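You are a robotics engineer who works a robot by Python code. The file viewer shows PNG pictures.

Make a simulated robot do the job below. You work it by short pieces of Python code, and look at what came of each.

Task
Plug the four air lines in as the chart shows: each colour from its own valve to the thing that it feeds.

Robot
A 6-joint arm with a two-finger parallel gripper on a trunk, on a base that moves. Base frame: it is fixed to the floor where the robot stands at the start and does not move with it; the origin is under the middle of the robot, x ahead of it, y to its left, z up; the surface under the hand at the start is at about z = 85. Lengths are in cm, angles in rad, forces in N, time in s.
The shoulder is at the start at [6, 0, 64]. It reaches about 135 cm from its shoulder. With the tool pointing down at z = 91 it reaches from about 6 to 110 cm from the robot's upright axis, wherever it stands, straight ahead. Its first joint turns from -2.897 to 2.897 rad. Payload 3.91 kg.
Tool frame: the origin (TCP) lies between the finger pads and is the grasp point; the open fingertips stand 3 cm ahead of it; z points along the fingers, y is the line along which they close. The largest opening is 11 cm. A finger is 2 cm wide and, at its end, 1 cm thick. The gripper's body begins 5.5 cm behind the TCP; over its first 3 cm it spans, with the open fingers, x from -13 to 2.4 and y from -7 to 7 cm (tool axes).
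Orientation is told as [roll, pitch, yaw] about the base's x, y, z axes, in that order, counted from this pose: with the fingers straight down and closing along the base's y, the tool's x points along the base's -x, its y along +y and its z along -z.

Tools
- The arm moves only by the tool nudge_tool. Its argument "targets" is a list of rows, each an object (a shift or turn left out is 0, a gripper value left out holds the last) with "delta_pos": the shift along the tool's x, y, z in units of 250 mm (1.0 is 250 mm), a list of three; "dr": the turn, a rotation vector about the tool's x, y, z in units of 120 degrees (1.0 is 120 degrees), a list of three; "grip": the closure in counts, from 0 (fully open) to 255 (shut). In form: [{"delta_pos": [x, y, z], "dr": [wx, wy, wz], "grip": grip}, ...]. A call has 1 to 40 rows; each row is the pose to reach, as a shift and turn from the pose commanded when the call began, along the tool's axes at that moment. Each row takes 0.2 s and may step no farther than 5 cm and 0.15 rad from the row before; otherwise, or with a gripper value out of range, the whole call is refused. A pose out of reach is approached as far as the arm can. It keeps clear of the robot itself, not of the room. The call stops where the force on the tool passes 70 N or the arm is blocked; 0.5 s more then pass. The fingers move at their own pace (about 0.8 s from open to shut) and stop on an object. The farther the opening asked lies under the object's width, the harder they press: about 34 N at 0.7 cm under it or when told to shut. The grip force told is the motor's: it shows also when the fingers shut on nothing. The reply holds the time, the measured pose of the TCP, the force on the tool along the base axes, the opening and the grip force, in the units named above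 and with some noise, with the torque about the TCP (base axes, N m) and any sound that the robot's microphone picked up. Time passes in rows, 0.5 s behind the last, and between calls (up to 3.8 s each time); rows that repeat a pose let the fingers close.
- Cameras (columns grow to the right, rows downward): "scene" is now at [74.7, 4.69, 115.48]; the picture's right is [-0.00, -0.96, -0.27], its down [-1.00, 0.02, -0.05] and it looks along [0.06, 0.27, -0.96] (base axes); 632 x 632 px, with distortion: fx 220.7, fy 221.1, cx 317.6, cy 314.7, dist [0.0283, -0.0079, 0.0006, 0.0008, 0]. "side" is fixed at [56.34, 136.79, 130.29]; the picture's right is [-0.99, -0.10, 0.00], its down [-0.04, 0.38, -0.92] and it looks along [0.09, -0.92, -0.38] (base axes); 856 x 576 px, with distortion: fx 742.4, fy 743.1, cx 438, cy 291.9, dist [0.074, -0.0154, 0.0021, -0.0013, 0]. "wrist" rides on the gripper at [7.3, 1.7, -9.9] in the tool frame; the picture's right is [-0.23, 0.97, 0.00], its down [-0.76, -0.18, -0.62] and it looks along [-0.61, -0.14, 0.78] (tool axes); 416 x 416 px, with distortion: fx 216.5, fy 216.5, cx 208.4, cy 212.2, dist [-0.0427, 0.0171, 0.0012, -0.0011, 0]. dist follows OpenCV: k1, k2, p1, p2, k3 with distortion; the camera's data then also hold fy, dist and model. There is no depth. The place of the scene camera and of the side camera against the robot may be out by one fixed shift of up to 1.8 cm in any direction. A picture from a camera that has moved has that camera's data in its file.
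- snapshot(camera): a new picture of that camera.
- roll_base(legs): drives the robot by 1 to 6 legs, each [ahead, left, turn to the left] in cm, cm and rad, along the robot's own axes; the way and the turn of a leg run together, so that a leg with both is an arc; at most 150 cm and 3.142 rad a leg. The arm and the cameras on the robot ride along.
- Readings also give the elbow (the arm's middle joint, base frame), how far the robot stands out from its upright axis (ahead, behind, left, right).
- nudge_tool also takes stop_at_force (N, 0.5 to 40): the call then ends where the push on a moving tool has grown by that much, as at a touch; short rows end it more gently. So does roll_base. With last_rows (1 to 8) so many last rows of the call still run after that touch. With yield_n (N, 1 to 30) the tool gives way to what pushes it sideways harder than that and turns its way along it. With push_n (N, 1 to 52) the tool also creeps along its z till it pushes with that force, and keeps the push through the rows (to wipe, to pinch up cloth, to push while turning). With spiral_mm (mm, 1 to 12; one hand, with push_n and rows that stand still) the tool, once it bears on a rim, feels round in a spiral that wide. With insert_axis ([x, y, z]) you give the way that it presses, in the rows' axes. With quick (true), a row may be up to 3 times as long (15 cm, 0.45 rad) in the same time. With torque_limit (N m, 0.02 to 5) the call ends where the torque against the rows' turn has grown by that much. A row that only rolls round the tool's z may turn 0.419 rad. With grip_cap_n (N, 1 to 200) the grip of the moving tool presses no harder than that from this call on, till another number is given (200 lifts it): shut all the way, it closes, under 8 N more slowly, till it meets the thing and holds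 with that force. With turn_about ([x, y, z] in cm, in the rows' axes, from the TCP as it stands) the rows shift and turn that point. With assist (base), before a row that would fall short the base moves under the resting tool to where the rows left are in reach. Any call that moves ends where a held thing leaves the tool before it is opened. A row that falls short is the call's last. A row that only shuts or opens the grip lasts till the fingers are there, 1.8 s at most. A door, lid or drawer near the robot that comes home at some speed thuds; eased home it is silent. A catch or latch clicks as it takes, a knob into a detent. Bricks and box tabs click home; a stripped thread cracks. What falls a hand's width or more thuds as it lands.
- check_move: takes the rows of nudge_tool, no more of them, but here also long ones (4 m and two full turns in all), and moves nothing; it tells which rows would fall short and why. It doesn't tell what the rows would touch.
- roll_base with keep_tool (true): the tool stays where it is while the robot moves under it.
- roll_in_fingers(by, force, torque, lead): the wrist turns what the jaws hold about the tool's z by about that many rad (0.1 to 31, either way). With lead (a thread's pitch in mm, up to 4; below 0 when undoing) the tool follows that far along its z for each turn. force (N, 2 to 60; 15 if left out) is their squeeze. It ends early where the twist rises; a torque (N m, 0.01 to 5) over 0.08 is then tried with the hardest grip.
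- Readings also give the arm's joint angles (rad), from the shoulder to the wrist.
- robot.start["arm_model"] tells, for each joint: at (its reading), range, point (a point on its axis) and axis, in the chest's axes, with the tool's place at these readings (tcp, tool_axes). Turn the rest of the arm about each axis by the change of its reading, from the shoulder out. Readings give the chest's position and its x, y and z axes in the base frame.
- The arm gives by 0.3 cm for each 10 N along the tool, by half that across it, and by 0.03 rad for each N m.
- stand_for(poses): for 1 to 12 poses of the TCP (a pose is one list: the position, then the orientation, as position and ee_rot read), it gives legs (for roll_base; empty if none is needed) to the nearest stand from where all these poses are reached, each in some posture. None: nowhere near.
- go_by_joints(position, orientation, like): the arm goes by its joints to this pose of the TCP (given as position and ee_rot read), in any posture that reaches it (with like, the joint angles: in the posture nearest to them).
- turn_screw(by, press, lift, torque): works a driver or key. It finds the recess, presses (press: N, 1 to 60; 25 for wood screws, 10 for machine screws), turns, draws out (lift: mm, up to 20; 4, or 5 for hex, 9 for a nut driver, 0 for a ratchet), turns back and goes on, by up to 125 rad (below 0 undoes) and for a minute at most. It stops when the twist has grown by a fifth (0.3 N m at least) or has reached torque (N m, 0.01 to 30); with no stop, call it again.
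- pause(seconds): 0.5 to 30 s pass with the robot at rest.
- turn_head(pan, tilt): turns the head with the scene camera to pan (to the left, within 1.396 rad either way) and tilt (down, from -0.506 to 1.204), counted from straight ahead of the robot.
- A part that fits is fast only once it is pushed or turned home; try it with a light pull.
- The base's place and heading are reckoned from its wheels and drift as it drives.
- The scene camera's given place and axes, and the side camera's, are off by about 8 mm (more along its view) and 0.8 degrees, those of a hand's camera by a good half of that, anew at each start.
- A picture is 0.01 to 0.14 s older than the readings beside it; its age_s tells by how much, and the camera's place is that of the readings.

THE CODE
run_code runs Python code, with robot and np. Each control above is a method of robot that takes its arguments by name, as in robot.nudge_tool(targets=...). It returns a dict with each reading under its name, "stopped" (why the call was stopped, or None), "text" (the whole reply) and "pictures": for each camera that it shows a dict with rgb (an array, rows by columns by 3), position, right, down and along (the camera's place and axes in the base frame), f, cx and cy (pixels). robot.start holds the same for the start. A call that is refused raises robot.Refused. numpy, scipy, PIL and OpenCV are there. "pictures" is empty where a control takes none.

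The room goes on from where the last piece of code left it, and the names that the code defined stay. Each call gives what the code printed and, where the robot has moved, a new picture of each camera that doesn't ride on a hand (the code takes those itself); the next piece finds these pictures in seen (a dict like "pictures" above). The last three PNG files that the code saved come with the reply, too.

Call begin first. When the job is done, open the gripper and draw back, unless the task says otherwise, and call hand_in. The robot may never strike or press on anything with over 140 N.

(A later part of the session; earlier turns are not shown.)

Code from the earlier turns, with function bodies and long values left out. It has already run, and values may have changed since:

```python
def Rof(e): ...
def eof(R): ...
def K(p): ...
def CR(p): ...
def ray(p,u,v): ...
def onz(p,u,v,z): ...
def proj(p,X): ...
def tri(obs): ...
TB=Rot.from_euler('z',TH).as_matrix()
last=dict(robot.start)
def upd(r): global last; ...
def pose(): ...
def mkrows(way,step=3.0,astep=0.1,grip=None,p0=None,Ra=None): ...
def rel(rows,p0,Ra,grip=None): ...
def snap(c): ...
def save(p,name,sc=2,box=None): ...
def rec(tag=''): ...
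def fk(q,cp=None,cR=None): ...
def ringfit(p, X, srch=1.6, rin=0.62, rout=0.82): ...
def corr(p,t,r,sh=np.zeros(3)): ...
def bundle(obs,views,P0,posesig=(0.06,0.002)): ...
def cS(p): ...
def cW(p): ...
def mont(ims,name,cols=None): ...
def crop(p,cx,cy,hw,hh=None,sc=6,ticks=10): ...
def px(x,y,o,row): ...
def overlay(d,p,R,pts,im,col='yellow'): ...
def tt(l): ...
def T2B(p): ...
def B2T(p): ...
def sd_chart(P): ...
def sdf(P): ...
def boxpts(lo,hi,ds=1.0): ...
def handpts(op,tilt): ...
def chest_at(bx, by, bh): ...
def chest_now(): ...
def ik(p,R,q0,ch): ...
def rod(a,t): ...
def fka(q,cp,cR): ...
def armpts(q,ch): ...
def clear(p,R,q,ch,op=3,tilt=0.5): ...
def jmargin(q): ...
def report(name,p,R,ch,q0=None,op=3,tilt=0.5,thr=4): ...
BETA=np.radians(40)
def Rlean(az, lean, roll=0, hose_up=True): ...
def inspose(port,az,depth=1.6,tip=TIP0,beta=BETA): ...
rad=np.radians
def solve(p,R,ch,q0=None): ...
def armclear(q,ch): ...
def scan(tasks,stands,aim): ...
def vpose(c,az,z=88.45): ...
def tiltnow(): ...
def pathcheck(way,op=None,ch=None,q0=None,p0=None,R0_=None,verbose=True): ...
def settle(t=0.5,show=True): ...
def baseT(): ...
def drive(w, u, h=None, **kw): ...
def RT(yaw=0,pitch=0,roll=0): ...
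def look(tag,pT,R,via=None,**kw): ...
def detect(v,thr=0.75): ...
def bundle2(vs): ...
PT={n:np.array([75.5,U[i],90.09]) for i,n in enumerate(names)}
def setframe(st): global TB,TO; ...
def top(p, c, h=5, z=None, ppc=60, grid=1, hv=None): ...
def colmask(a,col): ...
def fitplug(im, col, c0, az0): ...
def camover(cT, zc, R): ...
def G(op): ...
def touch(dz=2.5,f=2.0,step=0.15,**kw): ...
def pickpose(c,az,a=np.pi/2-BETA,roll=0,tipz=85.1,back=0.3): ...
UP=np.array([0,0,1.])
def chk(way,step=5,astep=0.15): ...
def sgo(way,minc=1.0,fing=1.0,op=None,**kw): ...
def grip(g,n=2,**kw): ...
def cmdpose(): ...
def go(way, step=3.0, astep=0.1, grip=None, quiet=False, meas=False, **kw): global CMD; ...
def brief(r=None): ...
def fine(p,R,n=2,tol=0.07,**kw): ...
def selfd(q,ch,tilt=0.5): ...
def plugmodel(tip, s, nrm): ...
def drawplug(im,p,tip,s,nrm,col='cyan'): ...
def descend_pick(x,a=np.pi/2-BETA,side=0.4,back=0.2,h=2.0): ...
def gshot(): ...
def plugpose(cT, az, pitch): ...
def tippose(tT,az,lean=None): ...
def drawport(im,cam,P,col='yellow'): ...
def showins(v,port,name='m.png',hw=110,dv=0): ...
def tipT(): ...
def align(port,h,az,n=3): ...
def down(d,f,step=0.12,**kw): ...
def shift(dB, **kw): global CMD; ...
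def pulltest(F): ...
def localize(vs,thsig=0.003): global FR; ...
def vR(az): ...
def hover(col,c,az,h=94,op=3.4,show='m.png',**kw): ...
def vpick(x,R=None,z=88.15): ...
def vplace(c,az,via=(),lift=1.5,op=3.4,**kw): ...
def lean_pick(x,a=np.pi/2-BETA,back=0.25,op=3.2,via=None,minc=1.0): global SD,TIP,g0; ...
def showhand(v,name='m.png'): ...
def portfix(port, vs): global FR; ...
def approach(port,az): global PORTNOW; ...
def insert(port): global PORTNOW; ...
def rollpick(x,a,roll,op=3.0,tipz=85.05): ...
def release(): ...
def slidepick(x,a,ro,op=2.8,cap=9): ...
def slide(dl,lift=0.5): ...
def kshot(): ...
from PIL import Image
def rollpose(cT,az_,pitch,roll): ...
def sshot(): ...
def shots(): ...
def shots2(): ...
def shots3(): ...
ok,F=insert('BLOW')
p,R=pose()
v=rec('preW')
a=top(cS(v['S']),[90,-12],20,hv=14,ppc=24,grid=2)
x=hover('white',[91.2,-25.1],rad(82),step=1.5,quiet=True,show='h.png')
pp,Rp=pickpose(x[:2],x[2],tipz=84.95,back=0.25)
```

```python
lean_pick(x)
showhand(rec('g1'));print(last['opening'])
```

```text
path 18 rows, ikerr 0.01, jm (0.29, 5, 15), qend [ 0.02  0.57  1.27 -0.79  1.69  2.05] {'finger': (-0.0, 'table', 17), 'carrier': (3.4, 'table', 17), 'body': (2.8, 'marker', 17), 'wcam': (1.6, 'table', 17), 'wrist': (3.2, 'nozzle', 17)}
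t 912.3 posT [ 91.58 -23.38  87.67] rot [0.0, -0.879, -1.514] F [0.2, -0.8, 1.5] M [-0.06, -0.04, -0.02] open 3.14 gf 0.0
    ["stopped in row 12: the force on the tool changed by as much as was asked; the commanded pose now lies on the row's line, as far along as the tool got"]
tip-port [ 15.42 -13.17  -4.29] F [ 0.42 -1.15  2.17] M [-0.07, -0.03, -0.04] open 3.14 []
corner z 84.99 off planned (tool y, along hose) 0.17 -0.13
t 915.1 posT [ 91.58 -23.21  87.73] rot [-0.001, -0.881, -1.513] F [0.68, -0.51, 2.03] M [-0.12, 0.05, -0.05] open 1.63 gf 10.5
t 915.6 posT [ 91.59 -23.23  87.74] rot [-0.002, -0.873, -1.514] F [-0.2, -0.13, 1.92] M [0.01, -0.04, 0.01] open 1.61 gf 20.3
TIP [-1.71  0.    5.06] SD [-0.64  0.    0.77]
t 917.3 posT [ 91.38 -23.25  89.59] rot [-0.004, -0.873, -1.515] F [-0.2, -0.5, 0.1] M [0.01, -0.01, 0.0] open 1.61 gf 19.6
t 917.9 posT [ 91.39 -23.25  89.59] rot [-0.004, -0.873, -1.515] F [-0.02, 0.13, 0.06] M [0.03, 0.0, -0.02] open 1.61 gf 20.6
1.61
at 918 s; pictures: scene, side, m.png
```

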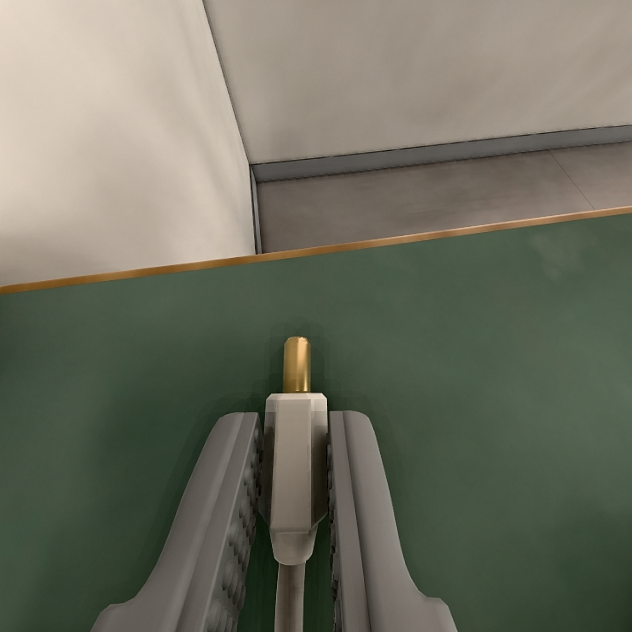

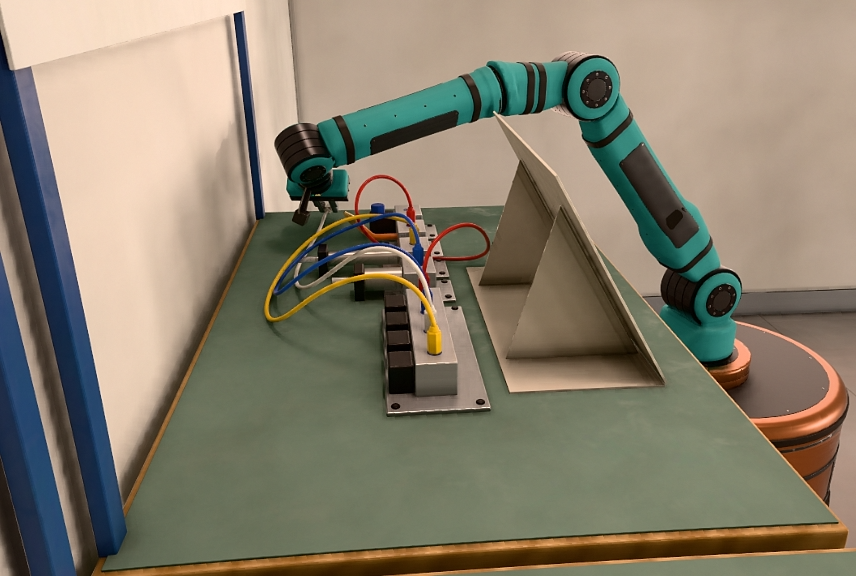

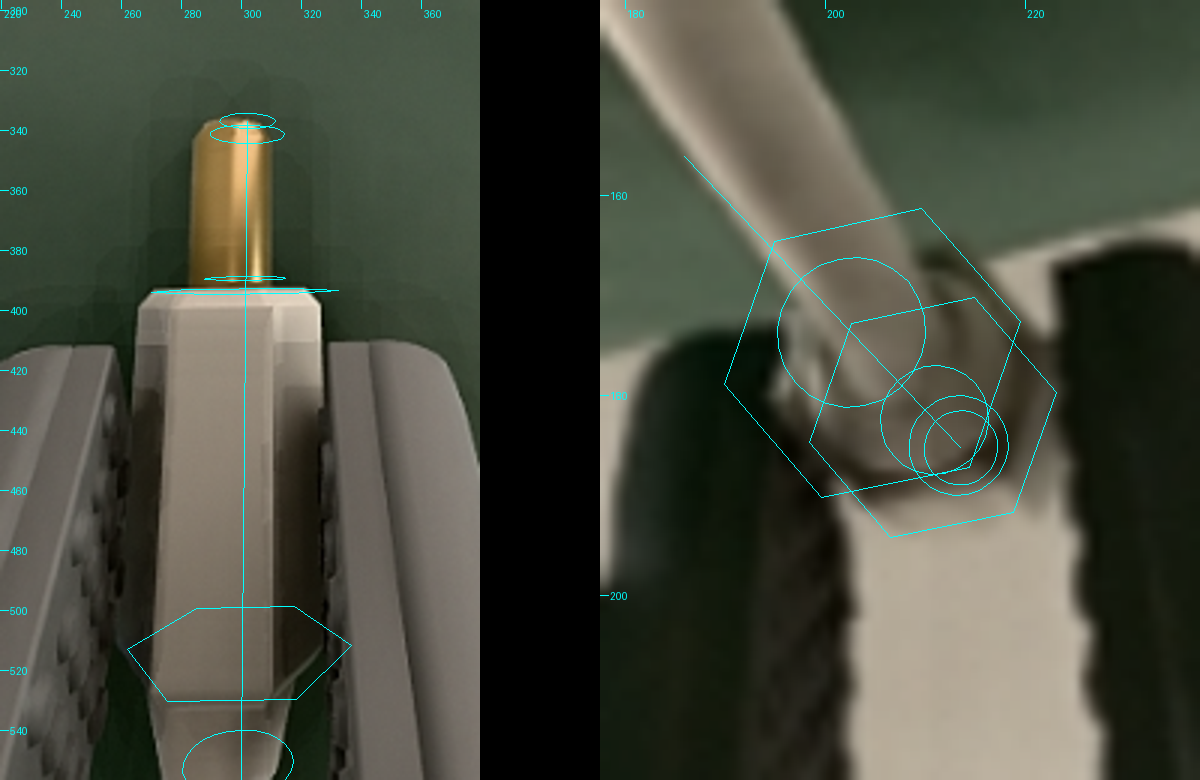

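```python
TIP=np.array([-1.71,0.03,5.0]);SD=np.array([-np.sin(BETA),0,np.cos(BETA)])
az=rad(-112)
W=[plugpose([96.5,-24.5,91],rad(-94),rad(-44)),plugpose([97.5,-24,96],rad(-92),rad(-35)),plugpose([96,-23,102],rad(-94),rad(-25)),plugpose([88,-21,103],rad(-103),rad(-10)),plugpose([81,-17.5,103],rad(-110),rad(18)),tippose([77,-15.3,98],az),tippose([75.5,-15.1,96.5],az)]
pathcheck(W+[tippose(PT['MARKER']+[0,0,-1.7],az)])
ims=[]
for wp in ([W[0],W[1]],[W[2]]):
    r=sgo(wp,step=0.8,astep=0.05,quiet=True,stop_at_force=5);settle(show=False);ims+=shots2();print(last['opening'],last['mean force'])
    if r['stopped']:break
mont(ims,'m.png',cols=3)
```

```text
path 44 rows, ikerr 0.02, jm (0.17, 5, 13), qend [0.25 0.08 1.82 0.74 1.05 1.67] {'finger': (0.1, 'bMARKER', 43), 'head': (3.1, 'postR', 8), 'wrist': (1.0, 'sign', 13), 'fore': (2.5, 'sign', 13)}
path 9 rows, ikerr 0.00, jm (0.27, 5, 8), qend [ 0.07  0.63  0.92 -0.6   1.74  1.77] {'finger': (2.6, 'table', 0), 'head': (3.1, 'postR', 8), 'wrist': (3.0, 'wall', 8)}
1.61 [0.51, 0.1, -0.1]
path 5 rows, ikerr 0.00, jm (0.17, 5, 4), qend [ 0.09  0.62  0.78 -0.44  1.83  1.75] {'head': (3.4, 'postR', 0), 'wrist': (1.0, 'sign', 4), 'fore': (2.5, 'sign', 4)}
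1.61 [-0.08, -0.13, -0.46]
at 927 s; pictures: scene, side, m.png
```

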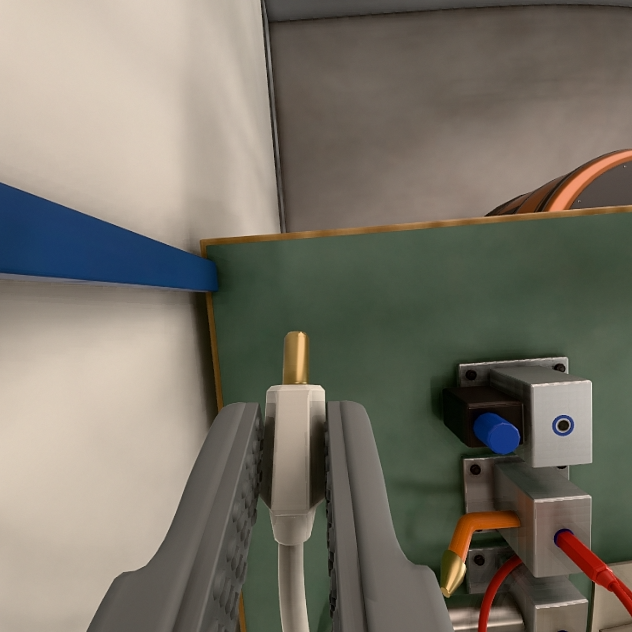

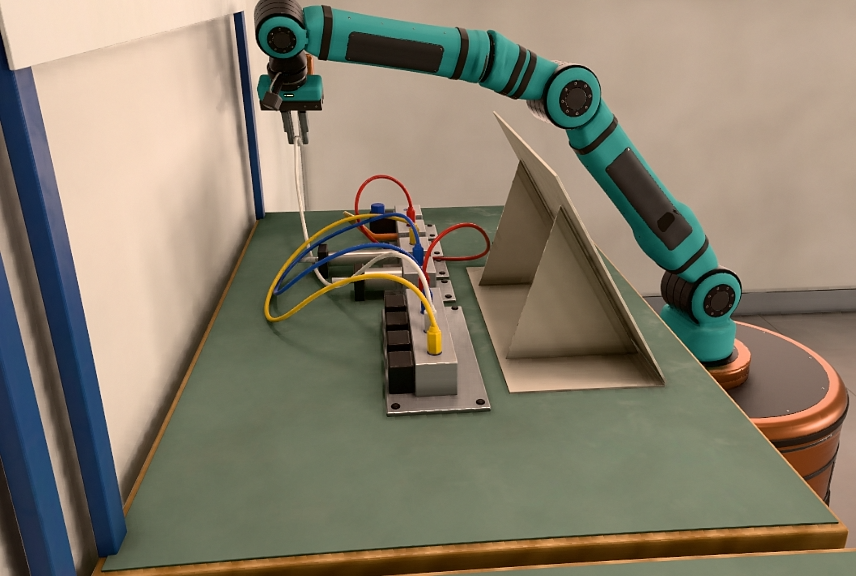

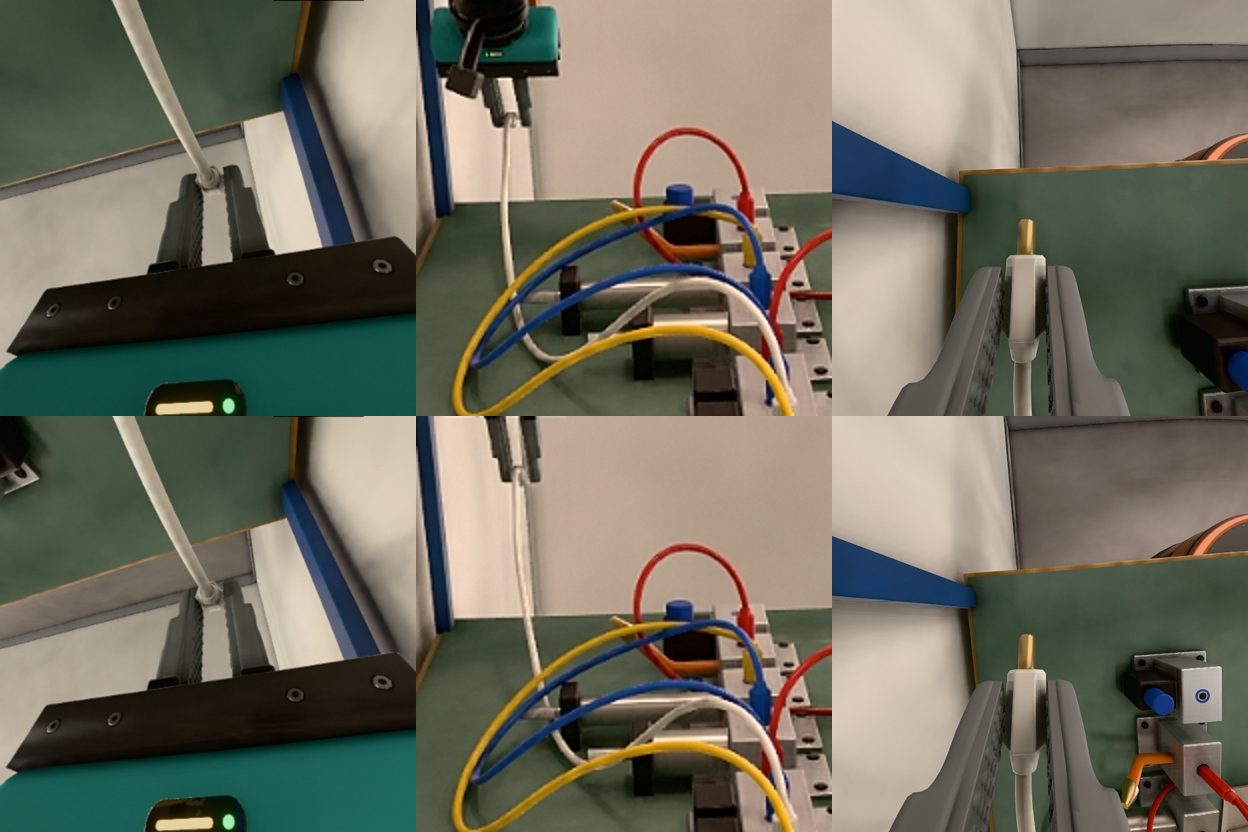

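```python
ds=[snap('side')['rgb'].astype(float) for i in range(4)]
d=snap('side');d=dict(d);d['rgb']=np.mean(ds,0).astype(np.uint8)
crop(d,340,265,50,40,sc=12,ticks=10).save('d.png')
```

```text
at 927 s; pictures: d.png
```

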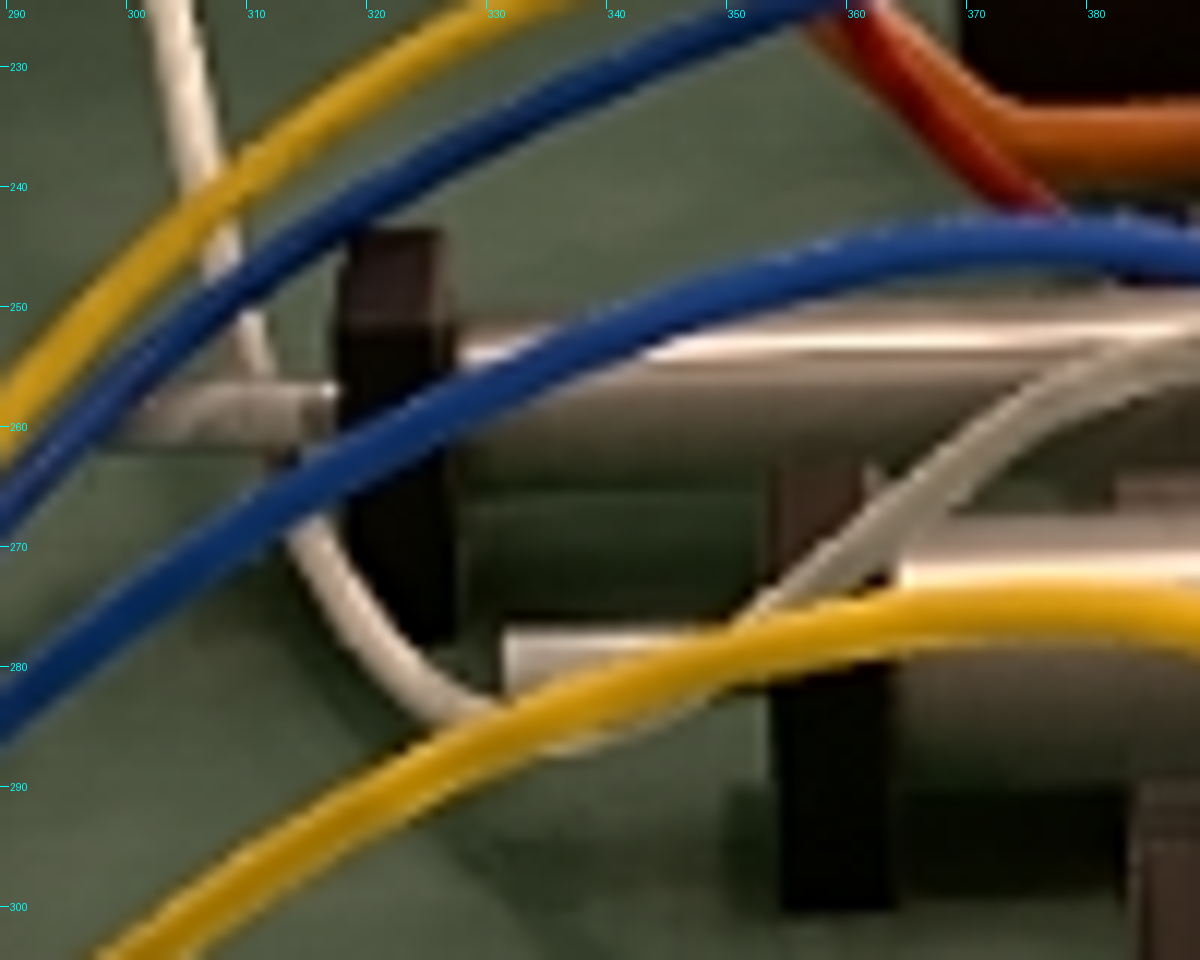

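```python
W=[plugpose([97.5,-23,95],rad(-92),rad(-32)),plugpose([98,-20,90],rad(-94),rad(-32)),plugpose([98.5,-13,89],rad(-95),rad(-25))]
pathcheck(W)
def zs():
    d=snap('side');return crop(d,320,250,52,52,sc=4,ticks=0)
ims=[]
for wp in ([W[0],W[1]],[W[2]]):
    r=sgo(wp,step=0.8,astep=0.05,quiet=True,stop_at_force=5);settle(show=False);a=shots2();a[1]=zs();ims+=a;print(last['opening'],last['mean force'])
    if r['stopped']:break
mont(ims,'m.png',cols=3)
```

```text
path 14 rows, ikerr 0.01, jm (0.2, 5, 0), qend [-0.01  0.7   0.89 -0.41  1.71  1.93] {'finger': (3.3, 'table', 13), 'body': (2.6, 'wall', 13), 'wcam': (3.7, 'wall', 13), 'head': (3.2, 'postR', 4), 'wrist': (1.3, 'sign', 0), 'upper': (2.7, 'table', 13), 'fore': (2.8, 'sign', 0)}
path 9 rows, ikerr 0.01, jm (0.2, 5, 0), qend [ 0.04  0.66  0.97 -0.53  1.69  1.87] {'body': (3.2, 'wall', 8), 'head': (3.2, 'postR', 4), 'wrist': (1.3, 'sign', 0), 'fore': (2.8, 'sign', 0)}
1.61 [0.09, -0.05, -0.08]
path 5 rows, ikerr 0.01, jm (0.29, 5, 4), qend [-0.01  0.7   0.89 -0.41  1.71  1.93] {'finger': (3.3, 'table', 4), 'body': (2.6, 'wall', 4), 'wcam': (3.7, 'wall', 4), 'wrist': (1.7, 'wall', 4), 'upper': (2.7, 'table', 4), 'fore': (3.2, 'wall', 4)}
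1.61 [0.38, -0.22, -0.37]
at 937 s; pictures: scene, side, m.png
```

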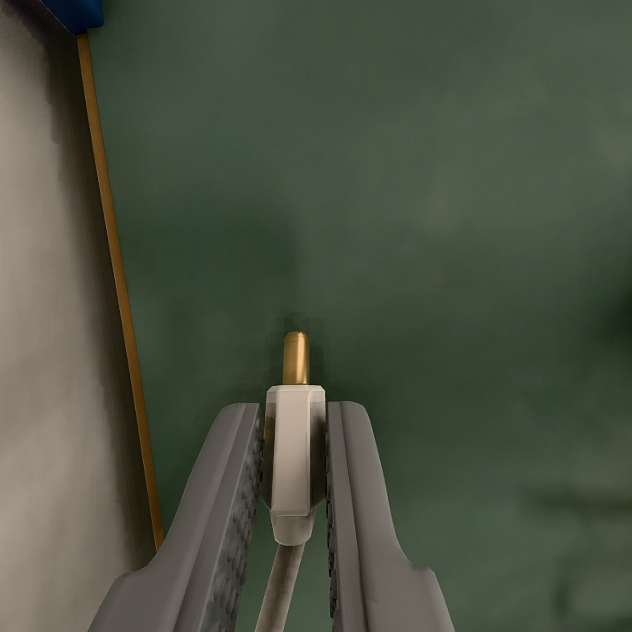

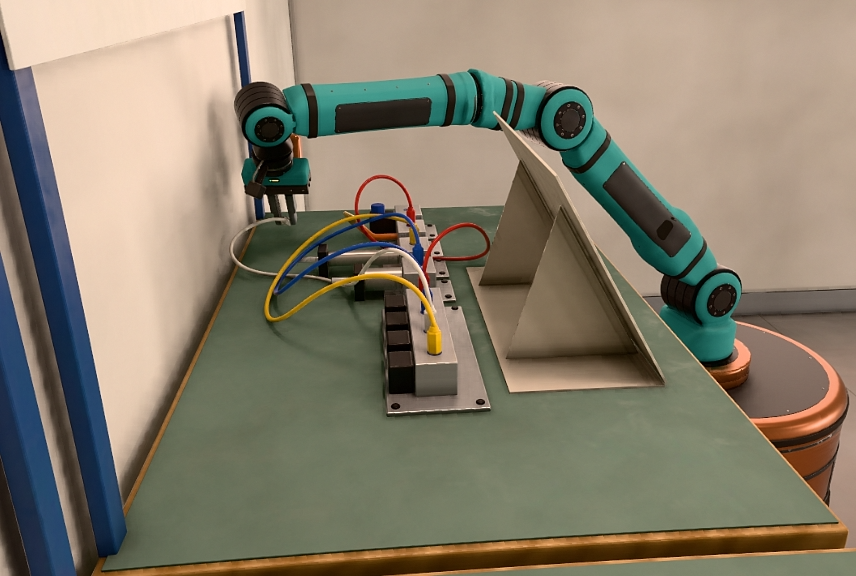

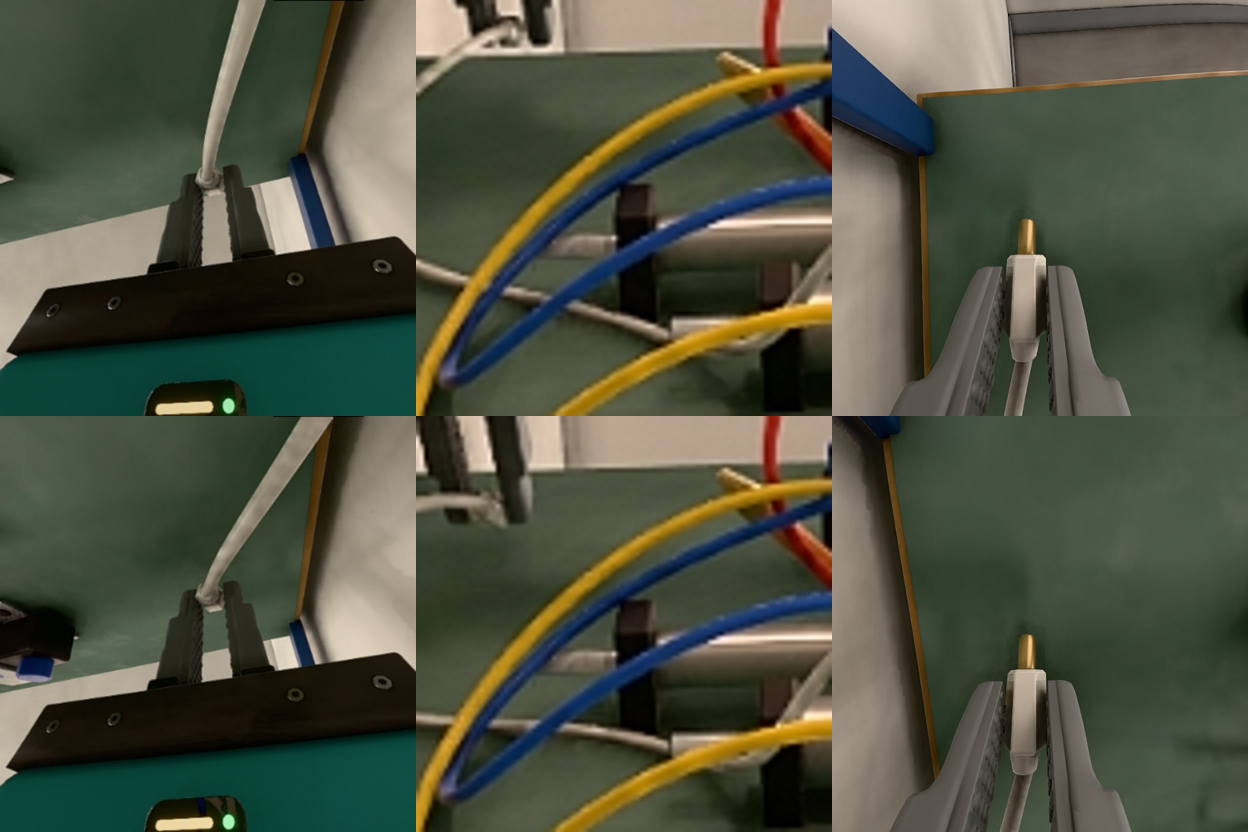

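```python
W=[plugpose([98,-11,94],rad(-95),rad(-8)),plugpose([97,-10,98],rad(-98),rad(15))]
pathcheck(W)
r=sgo(W,step=0.8,astep=0.05,quiet=True,stop_at_force=5);settle(show=False);print(last['opening'],last['mean force'])
w=snap('wrist');d=snap('side')
mont([Image.fromarray(w['rgb']).resize((832,832),Image.BICUBIC),crop(d,310,240,83,83,sc=5,ticks=0)],'m.png')
```

```text
path 12 rows, ikerr 0.00, jm (0.29, 5, 0), qend [0.12 0.58 0.91 0.25 1.57 1.89] {'body': (2.7, 'wall', 0), 'wcam': (3.9, 'wall', 0), 'wrist': (1.8, 'wall', 0), 'upper': (2.9, 'table', 0), 'fore': (3.3, 'wall', 0)}
path 12 rows, ikerr 0.00, jm (0.29, 5, 0), qend [0.12 0.58 0.91 0.25 1.57 1.89] {'body': (2.7, 'wall', 0), 'wcam': (3.9, 'wall', 0), 'wrist': (1.8, 'wall', 0), 'upper': (2.9, 'table', 0), 'fore': (3.3, 'wall', 0)}
1.61 [0.06, 0.0, -0.31]
at 942 s; pictures: scene, side, m.png
```

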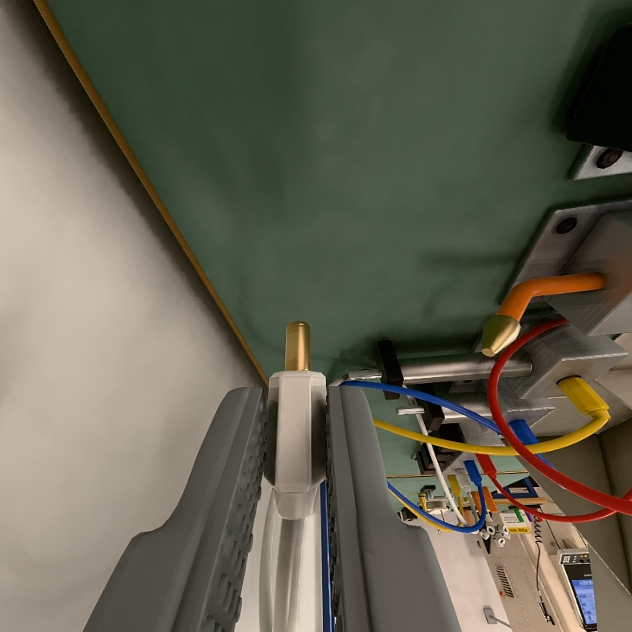

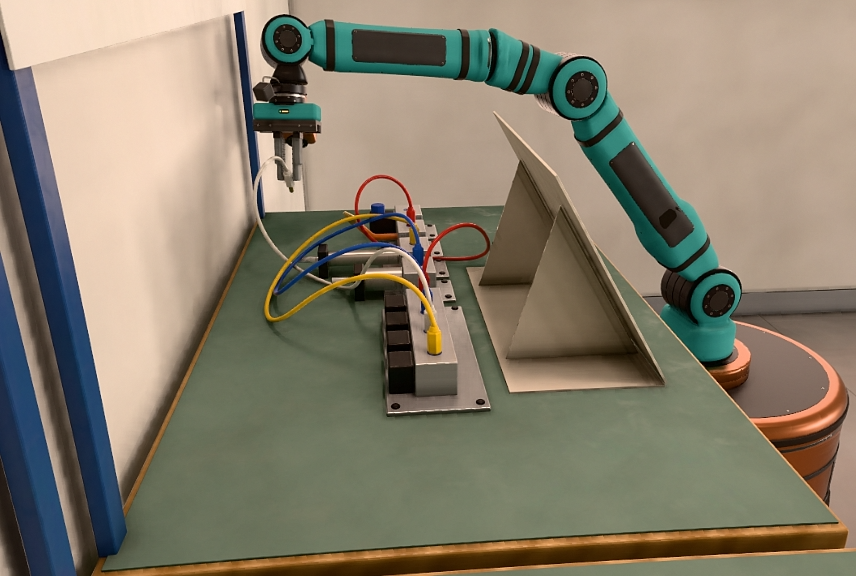

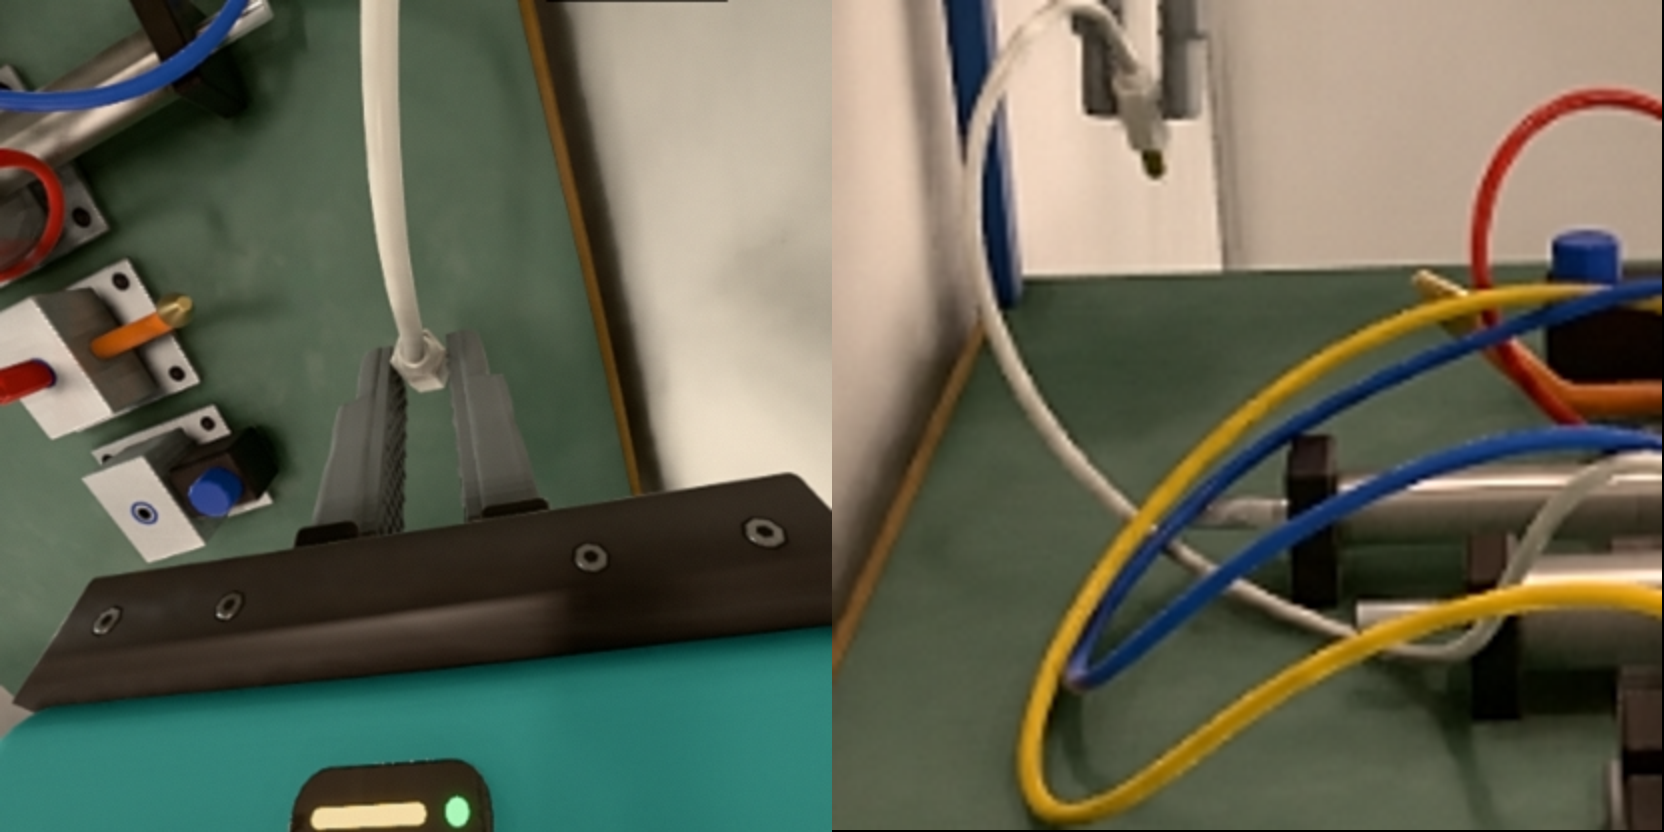

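```python
W=[plugpose([96,-3,101],rad(-100),rad(18)),plugpose([95.5,6,102],rad(-105),rad(22)),plugpose([95,14,102],rad(-110),rad(25))]
pathcheck(W);print(chk(W)[:200])
def s4():
    w=snap('wrist');d=snap('side');s=snap('scene')
    return [Image.fromarray(w['rgb']).resize((498,498),Image.BICUBIC),crop(d,310,245,83,83,sc=3,ticks=0),Image.fromarray(s['rgb']).resize((498,498))]
ims=[]
for wp in W[:2]:
    r=sgo([wp],step=0.8,astep=0.05,quiet=True,stop_at_force=5);settle(show=False);ims+=s4();print(last['opening'],last['mean force'])
    if r['stopped']:break
mont(ims,'m.png',cols=3)
```

```text
path 18 rows, ikerr 0.02, jm (0.43, 5, 1), qend [-0.12  0.63  0.77  0.32  1.44  2.33] {'wrist': (2.5, 'sign', 0)}
every row is in reach
path 6 rows, ikerr 0.02, jm (0.43, 5, 1), qend [0.05 0.59 0.84 0.29 1.58 2.01] {'wrist': (2.5, 'sign', 0)}
1.61 [-0.29, -0.01, -0.27]
path 6 rows, ikerr 0.02, jm (0.44, 5, 0), qend [-0.04  0.61  0.8   0.32  1.51  2.17] {'wrist': (3.1, 'sign', 0)}
1.61 [-0.05, -0.03, -0.35]
at 951 s; pictures: scene, side, m.png
```

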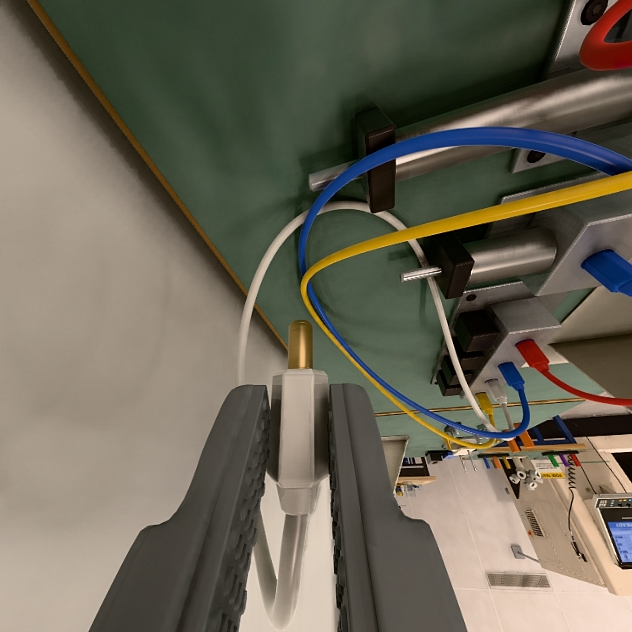

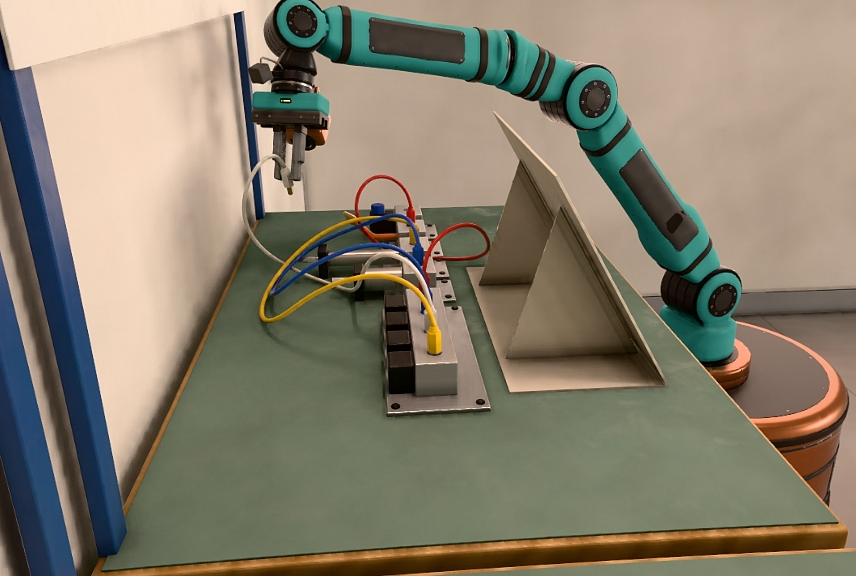

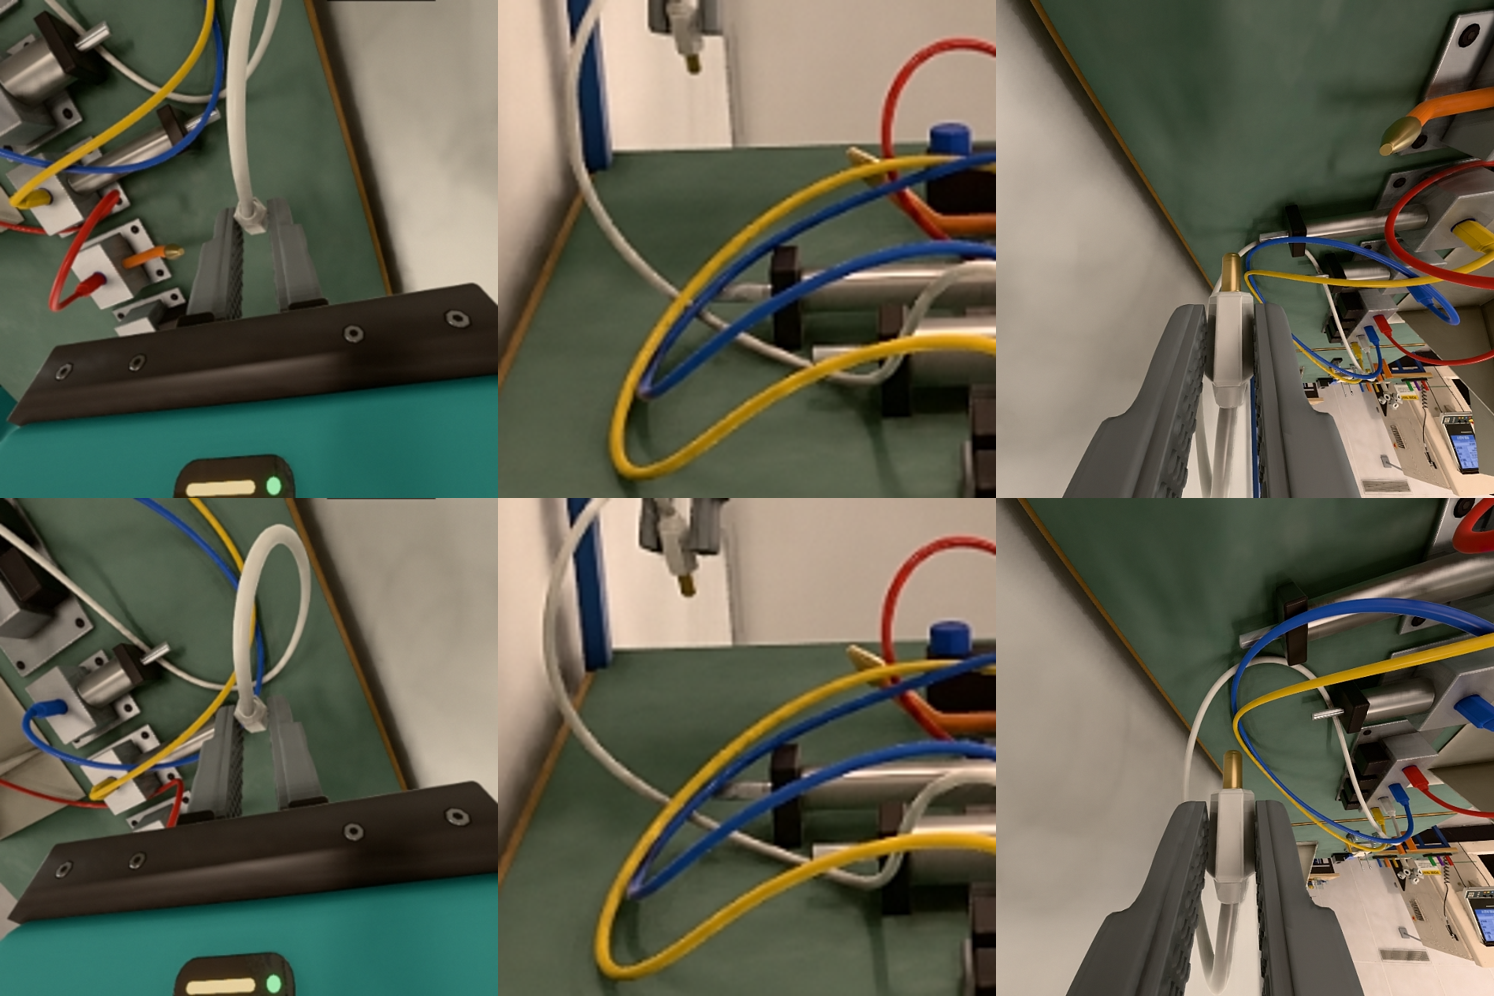

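```python
W=[plugpose([95,14,103],rad(-112),rad(26)),plugpose([95,21,104],rad(-118),rad(30)),plugpose([94.5,28,104],rad(-122),rad(34))]
pathcheck(W);print(chk(W)[:200])
ims=[]
for wp in W[:2]:
    r=sgo([wp],step=0.8,astep=0.05,quiet=True,stop_at_force=5,minc=2);settle(show=False);ims+=s4();print(last['opening'],last['mean force'])
    if r['stopped']:break
mont(ims,'m.png',cols=3)
```

```text
path 16 rows, ikerr 0.02, jm (0.34, 6, 15), qend [-0.25  0.69  0.65  0.27  1.26  2.66] {'elbow': (2.4, 'chart', 15), 'fore': (-0.7, 'chart', 15)}
every row is in reach
path 6 rows, ikerr 0.02, jm (0.51, 5, 0), qend [-0.11  0.62  0.77  0.32  1.43  2.36] {}
1.61 [-0.11, -0.13, -0.49]
path 5 rows, ikerr 0.02, jm (0.47, 6, 4), qend [-0.18  0.66  0.7   0.3   1.35  2.53] {'fore': (3.1, 'chart', 4)}
1.61 [0.19, -0.35, -0.48]
at 960 s; pictures: scene, side, m.png
```

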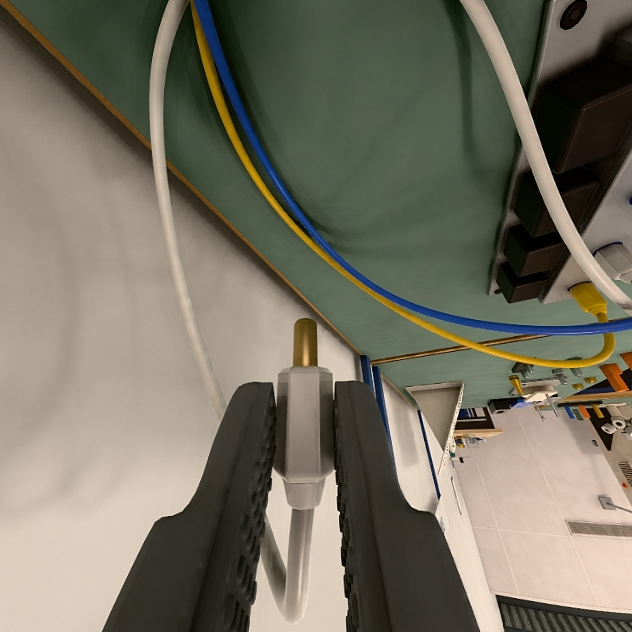

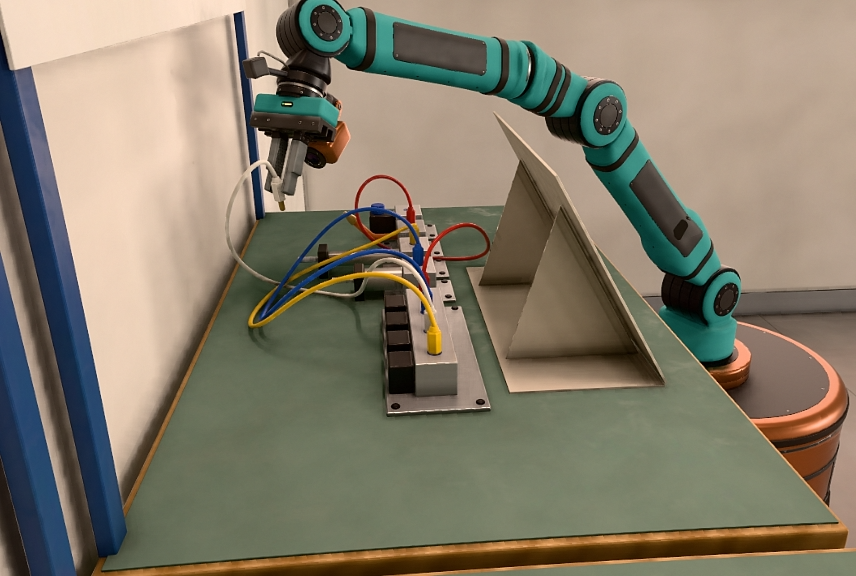

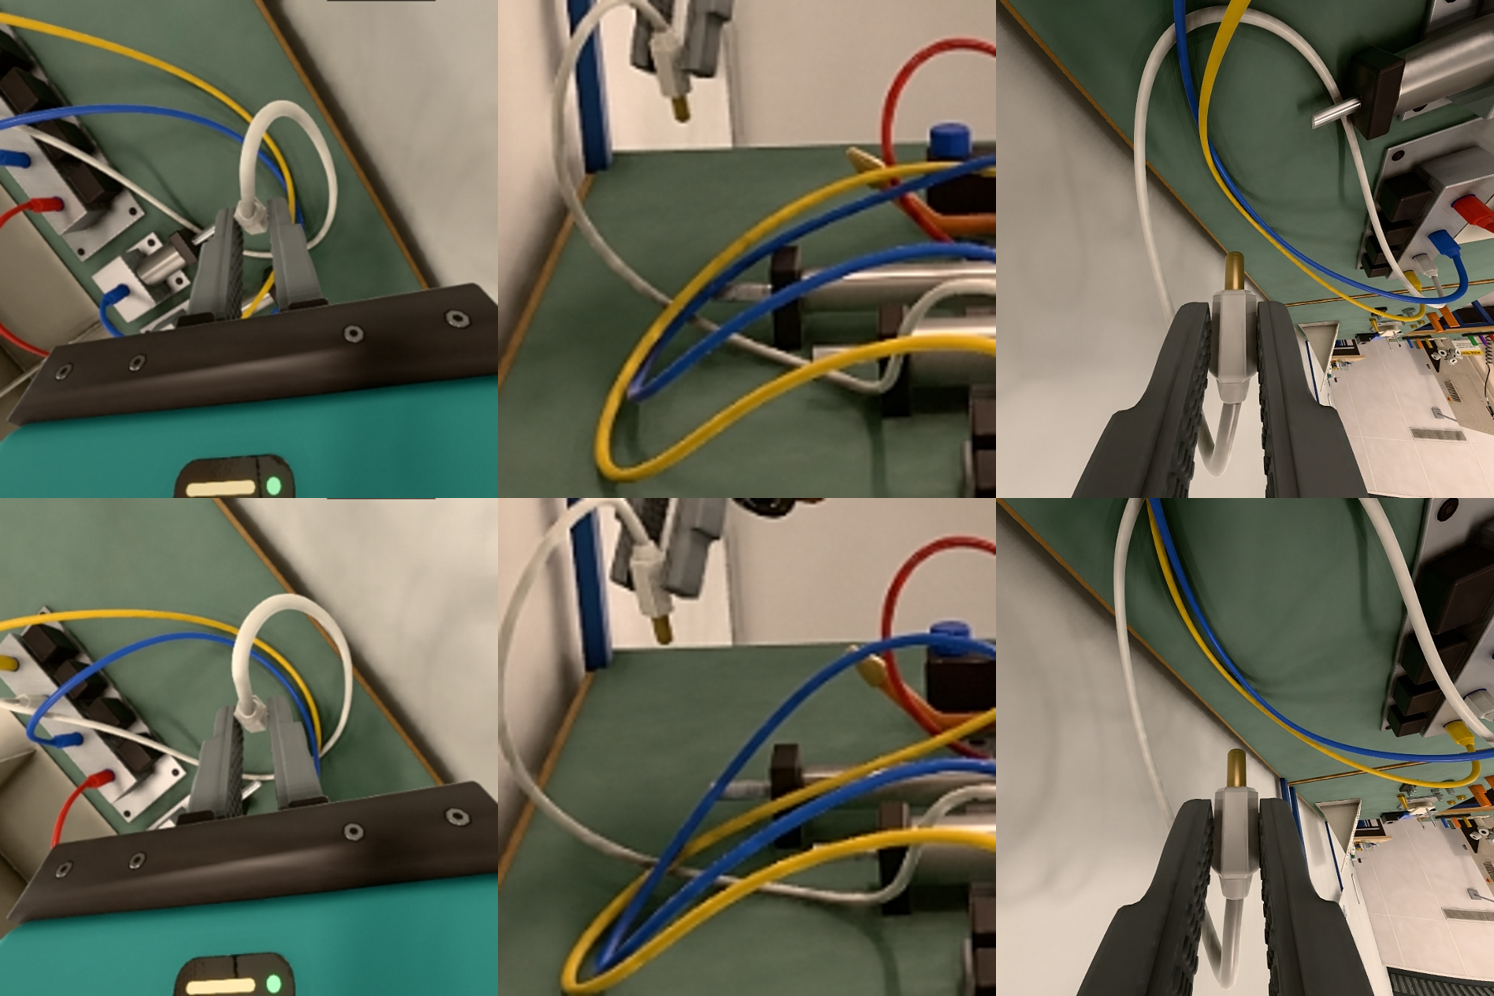

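```python
r=upd(robot.turn_head(pan=0,tilt=-0.1));s=snap('scene')
Image.fromarray(s['rgb']).resize((1100,1100),Image.LANCZOS).save('s.png')
top(cS(s),[91,16],16,hv=15,z=86,ppc=28,grid=2).save('m.png')
```

```text
at 961 s; pictures: scene, side, s.png, m.png
```

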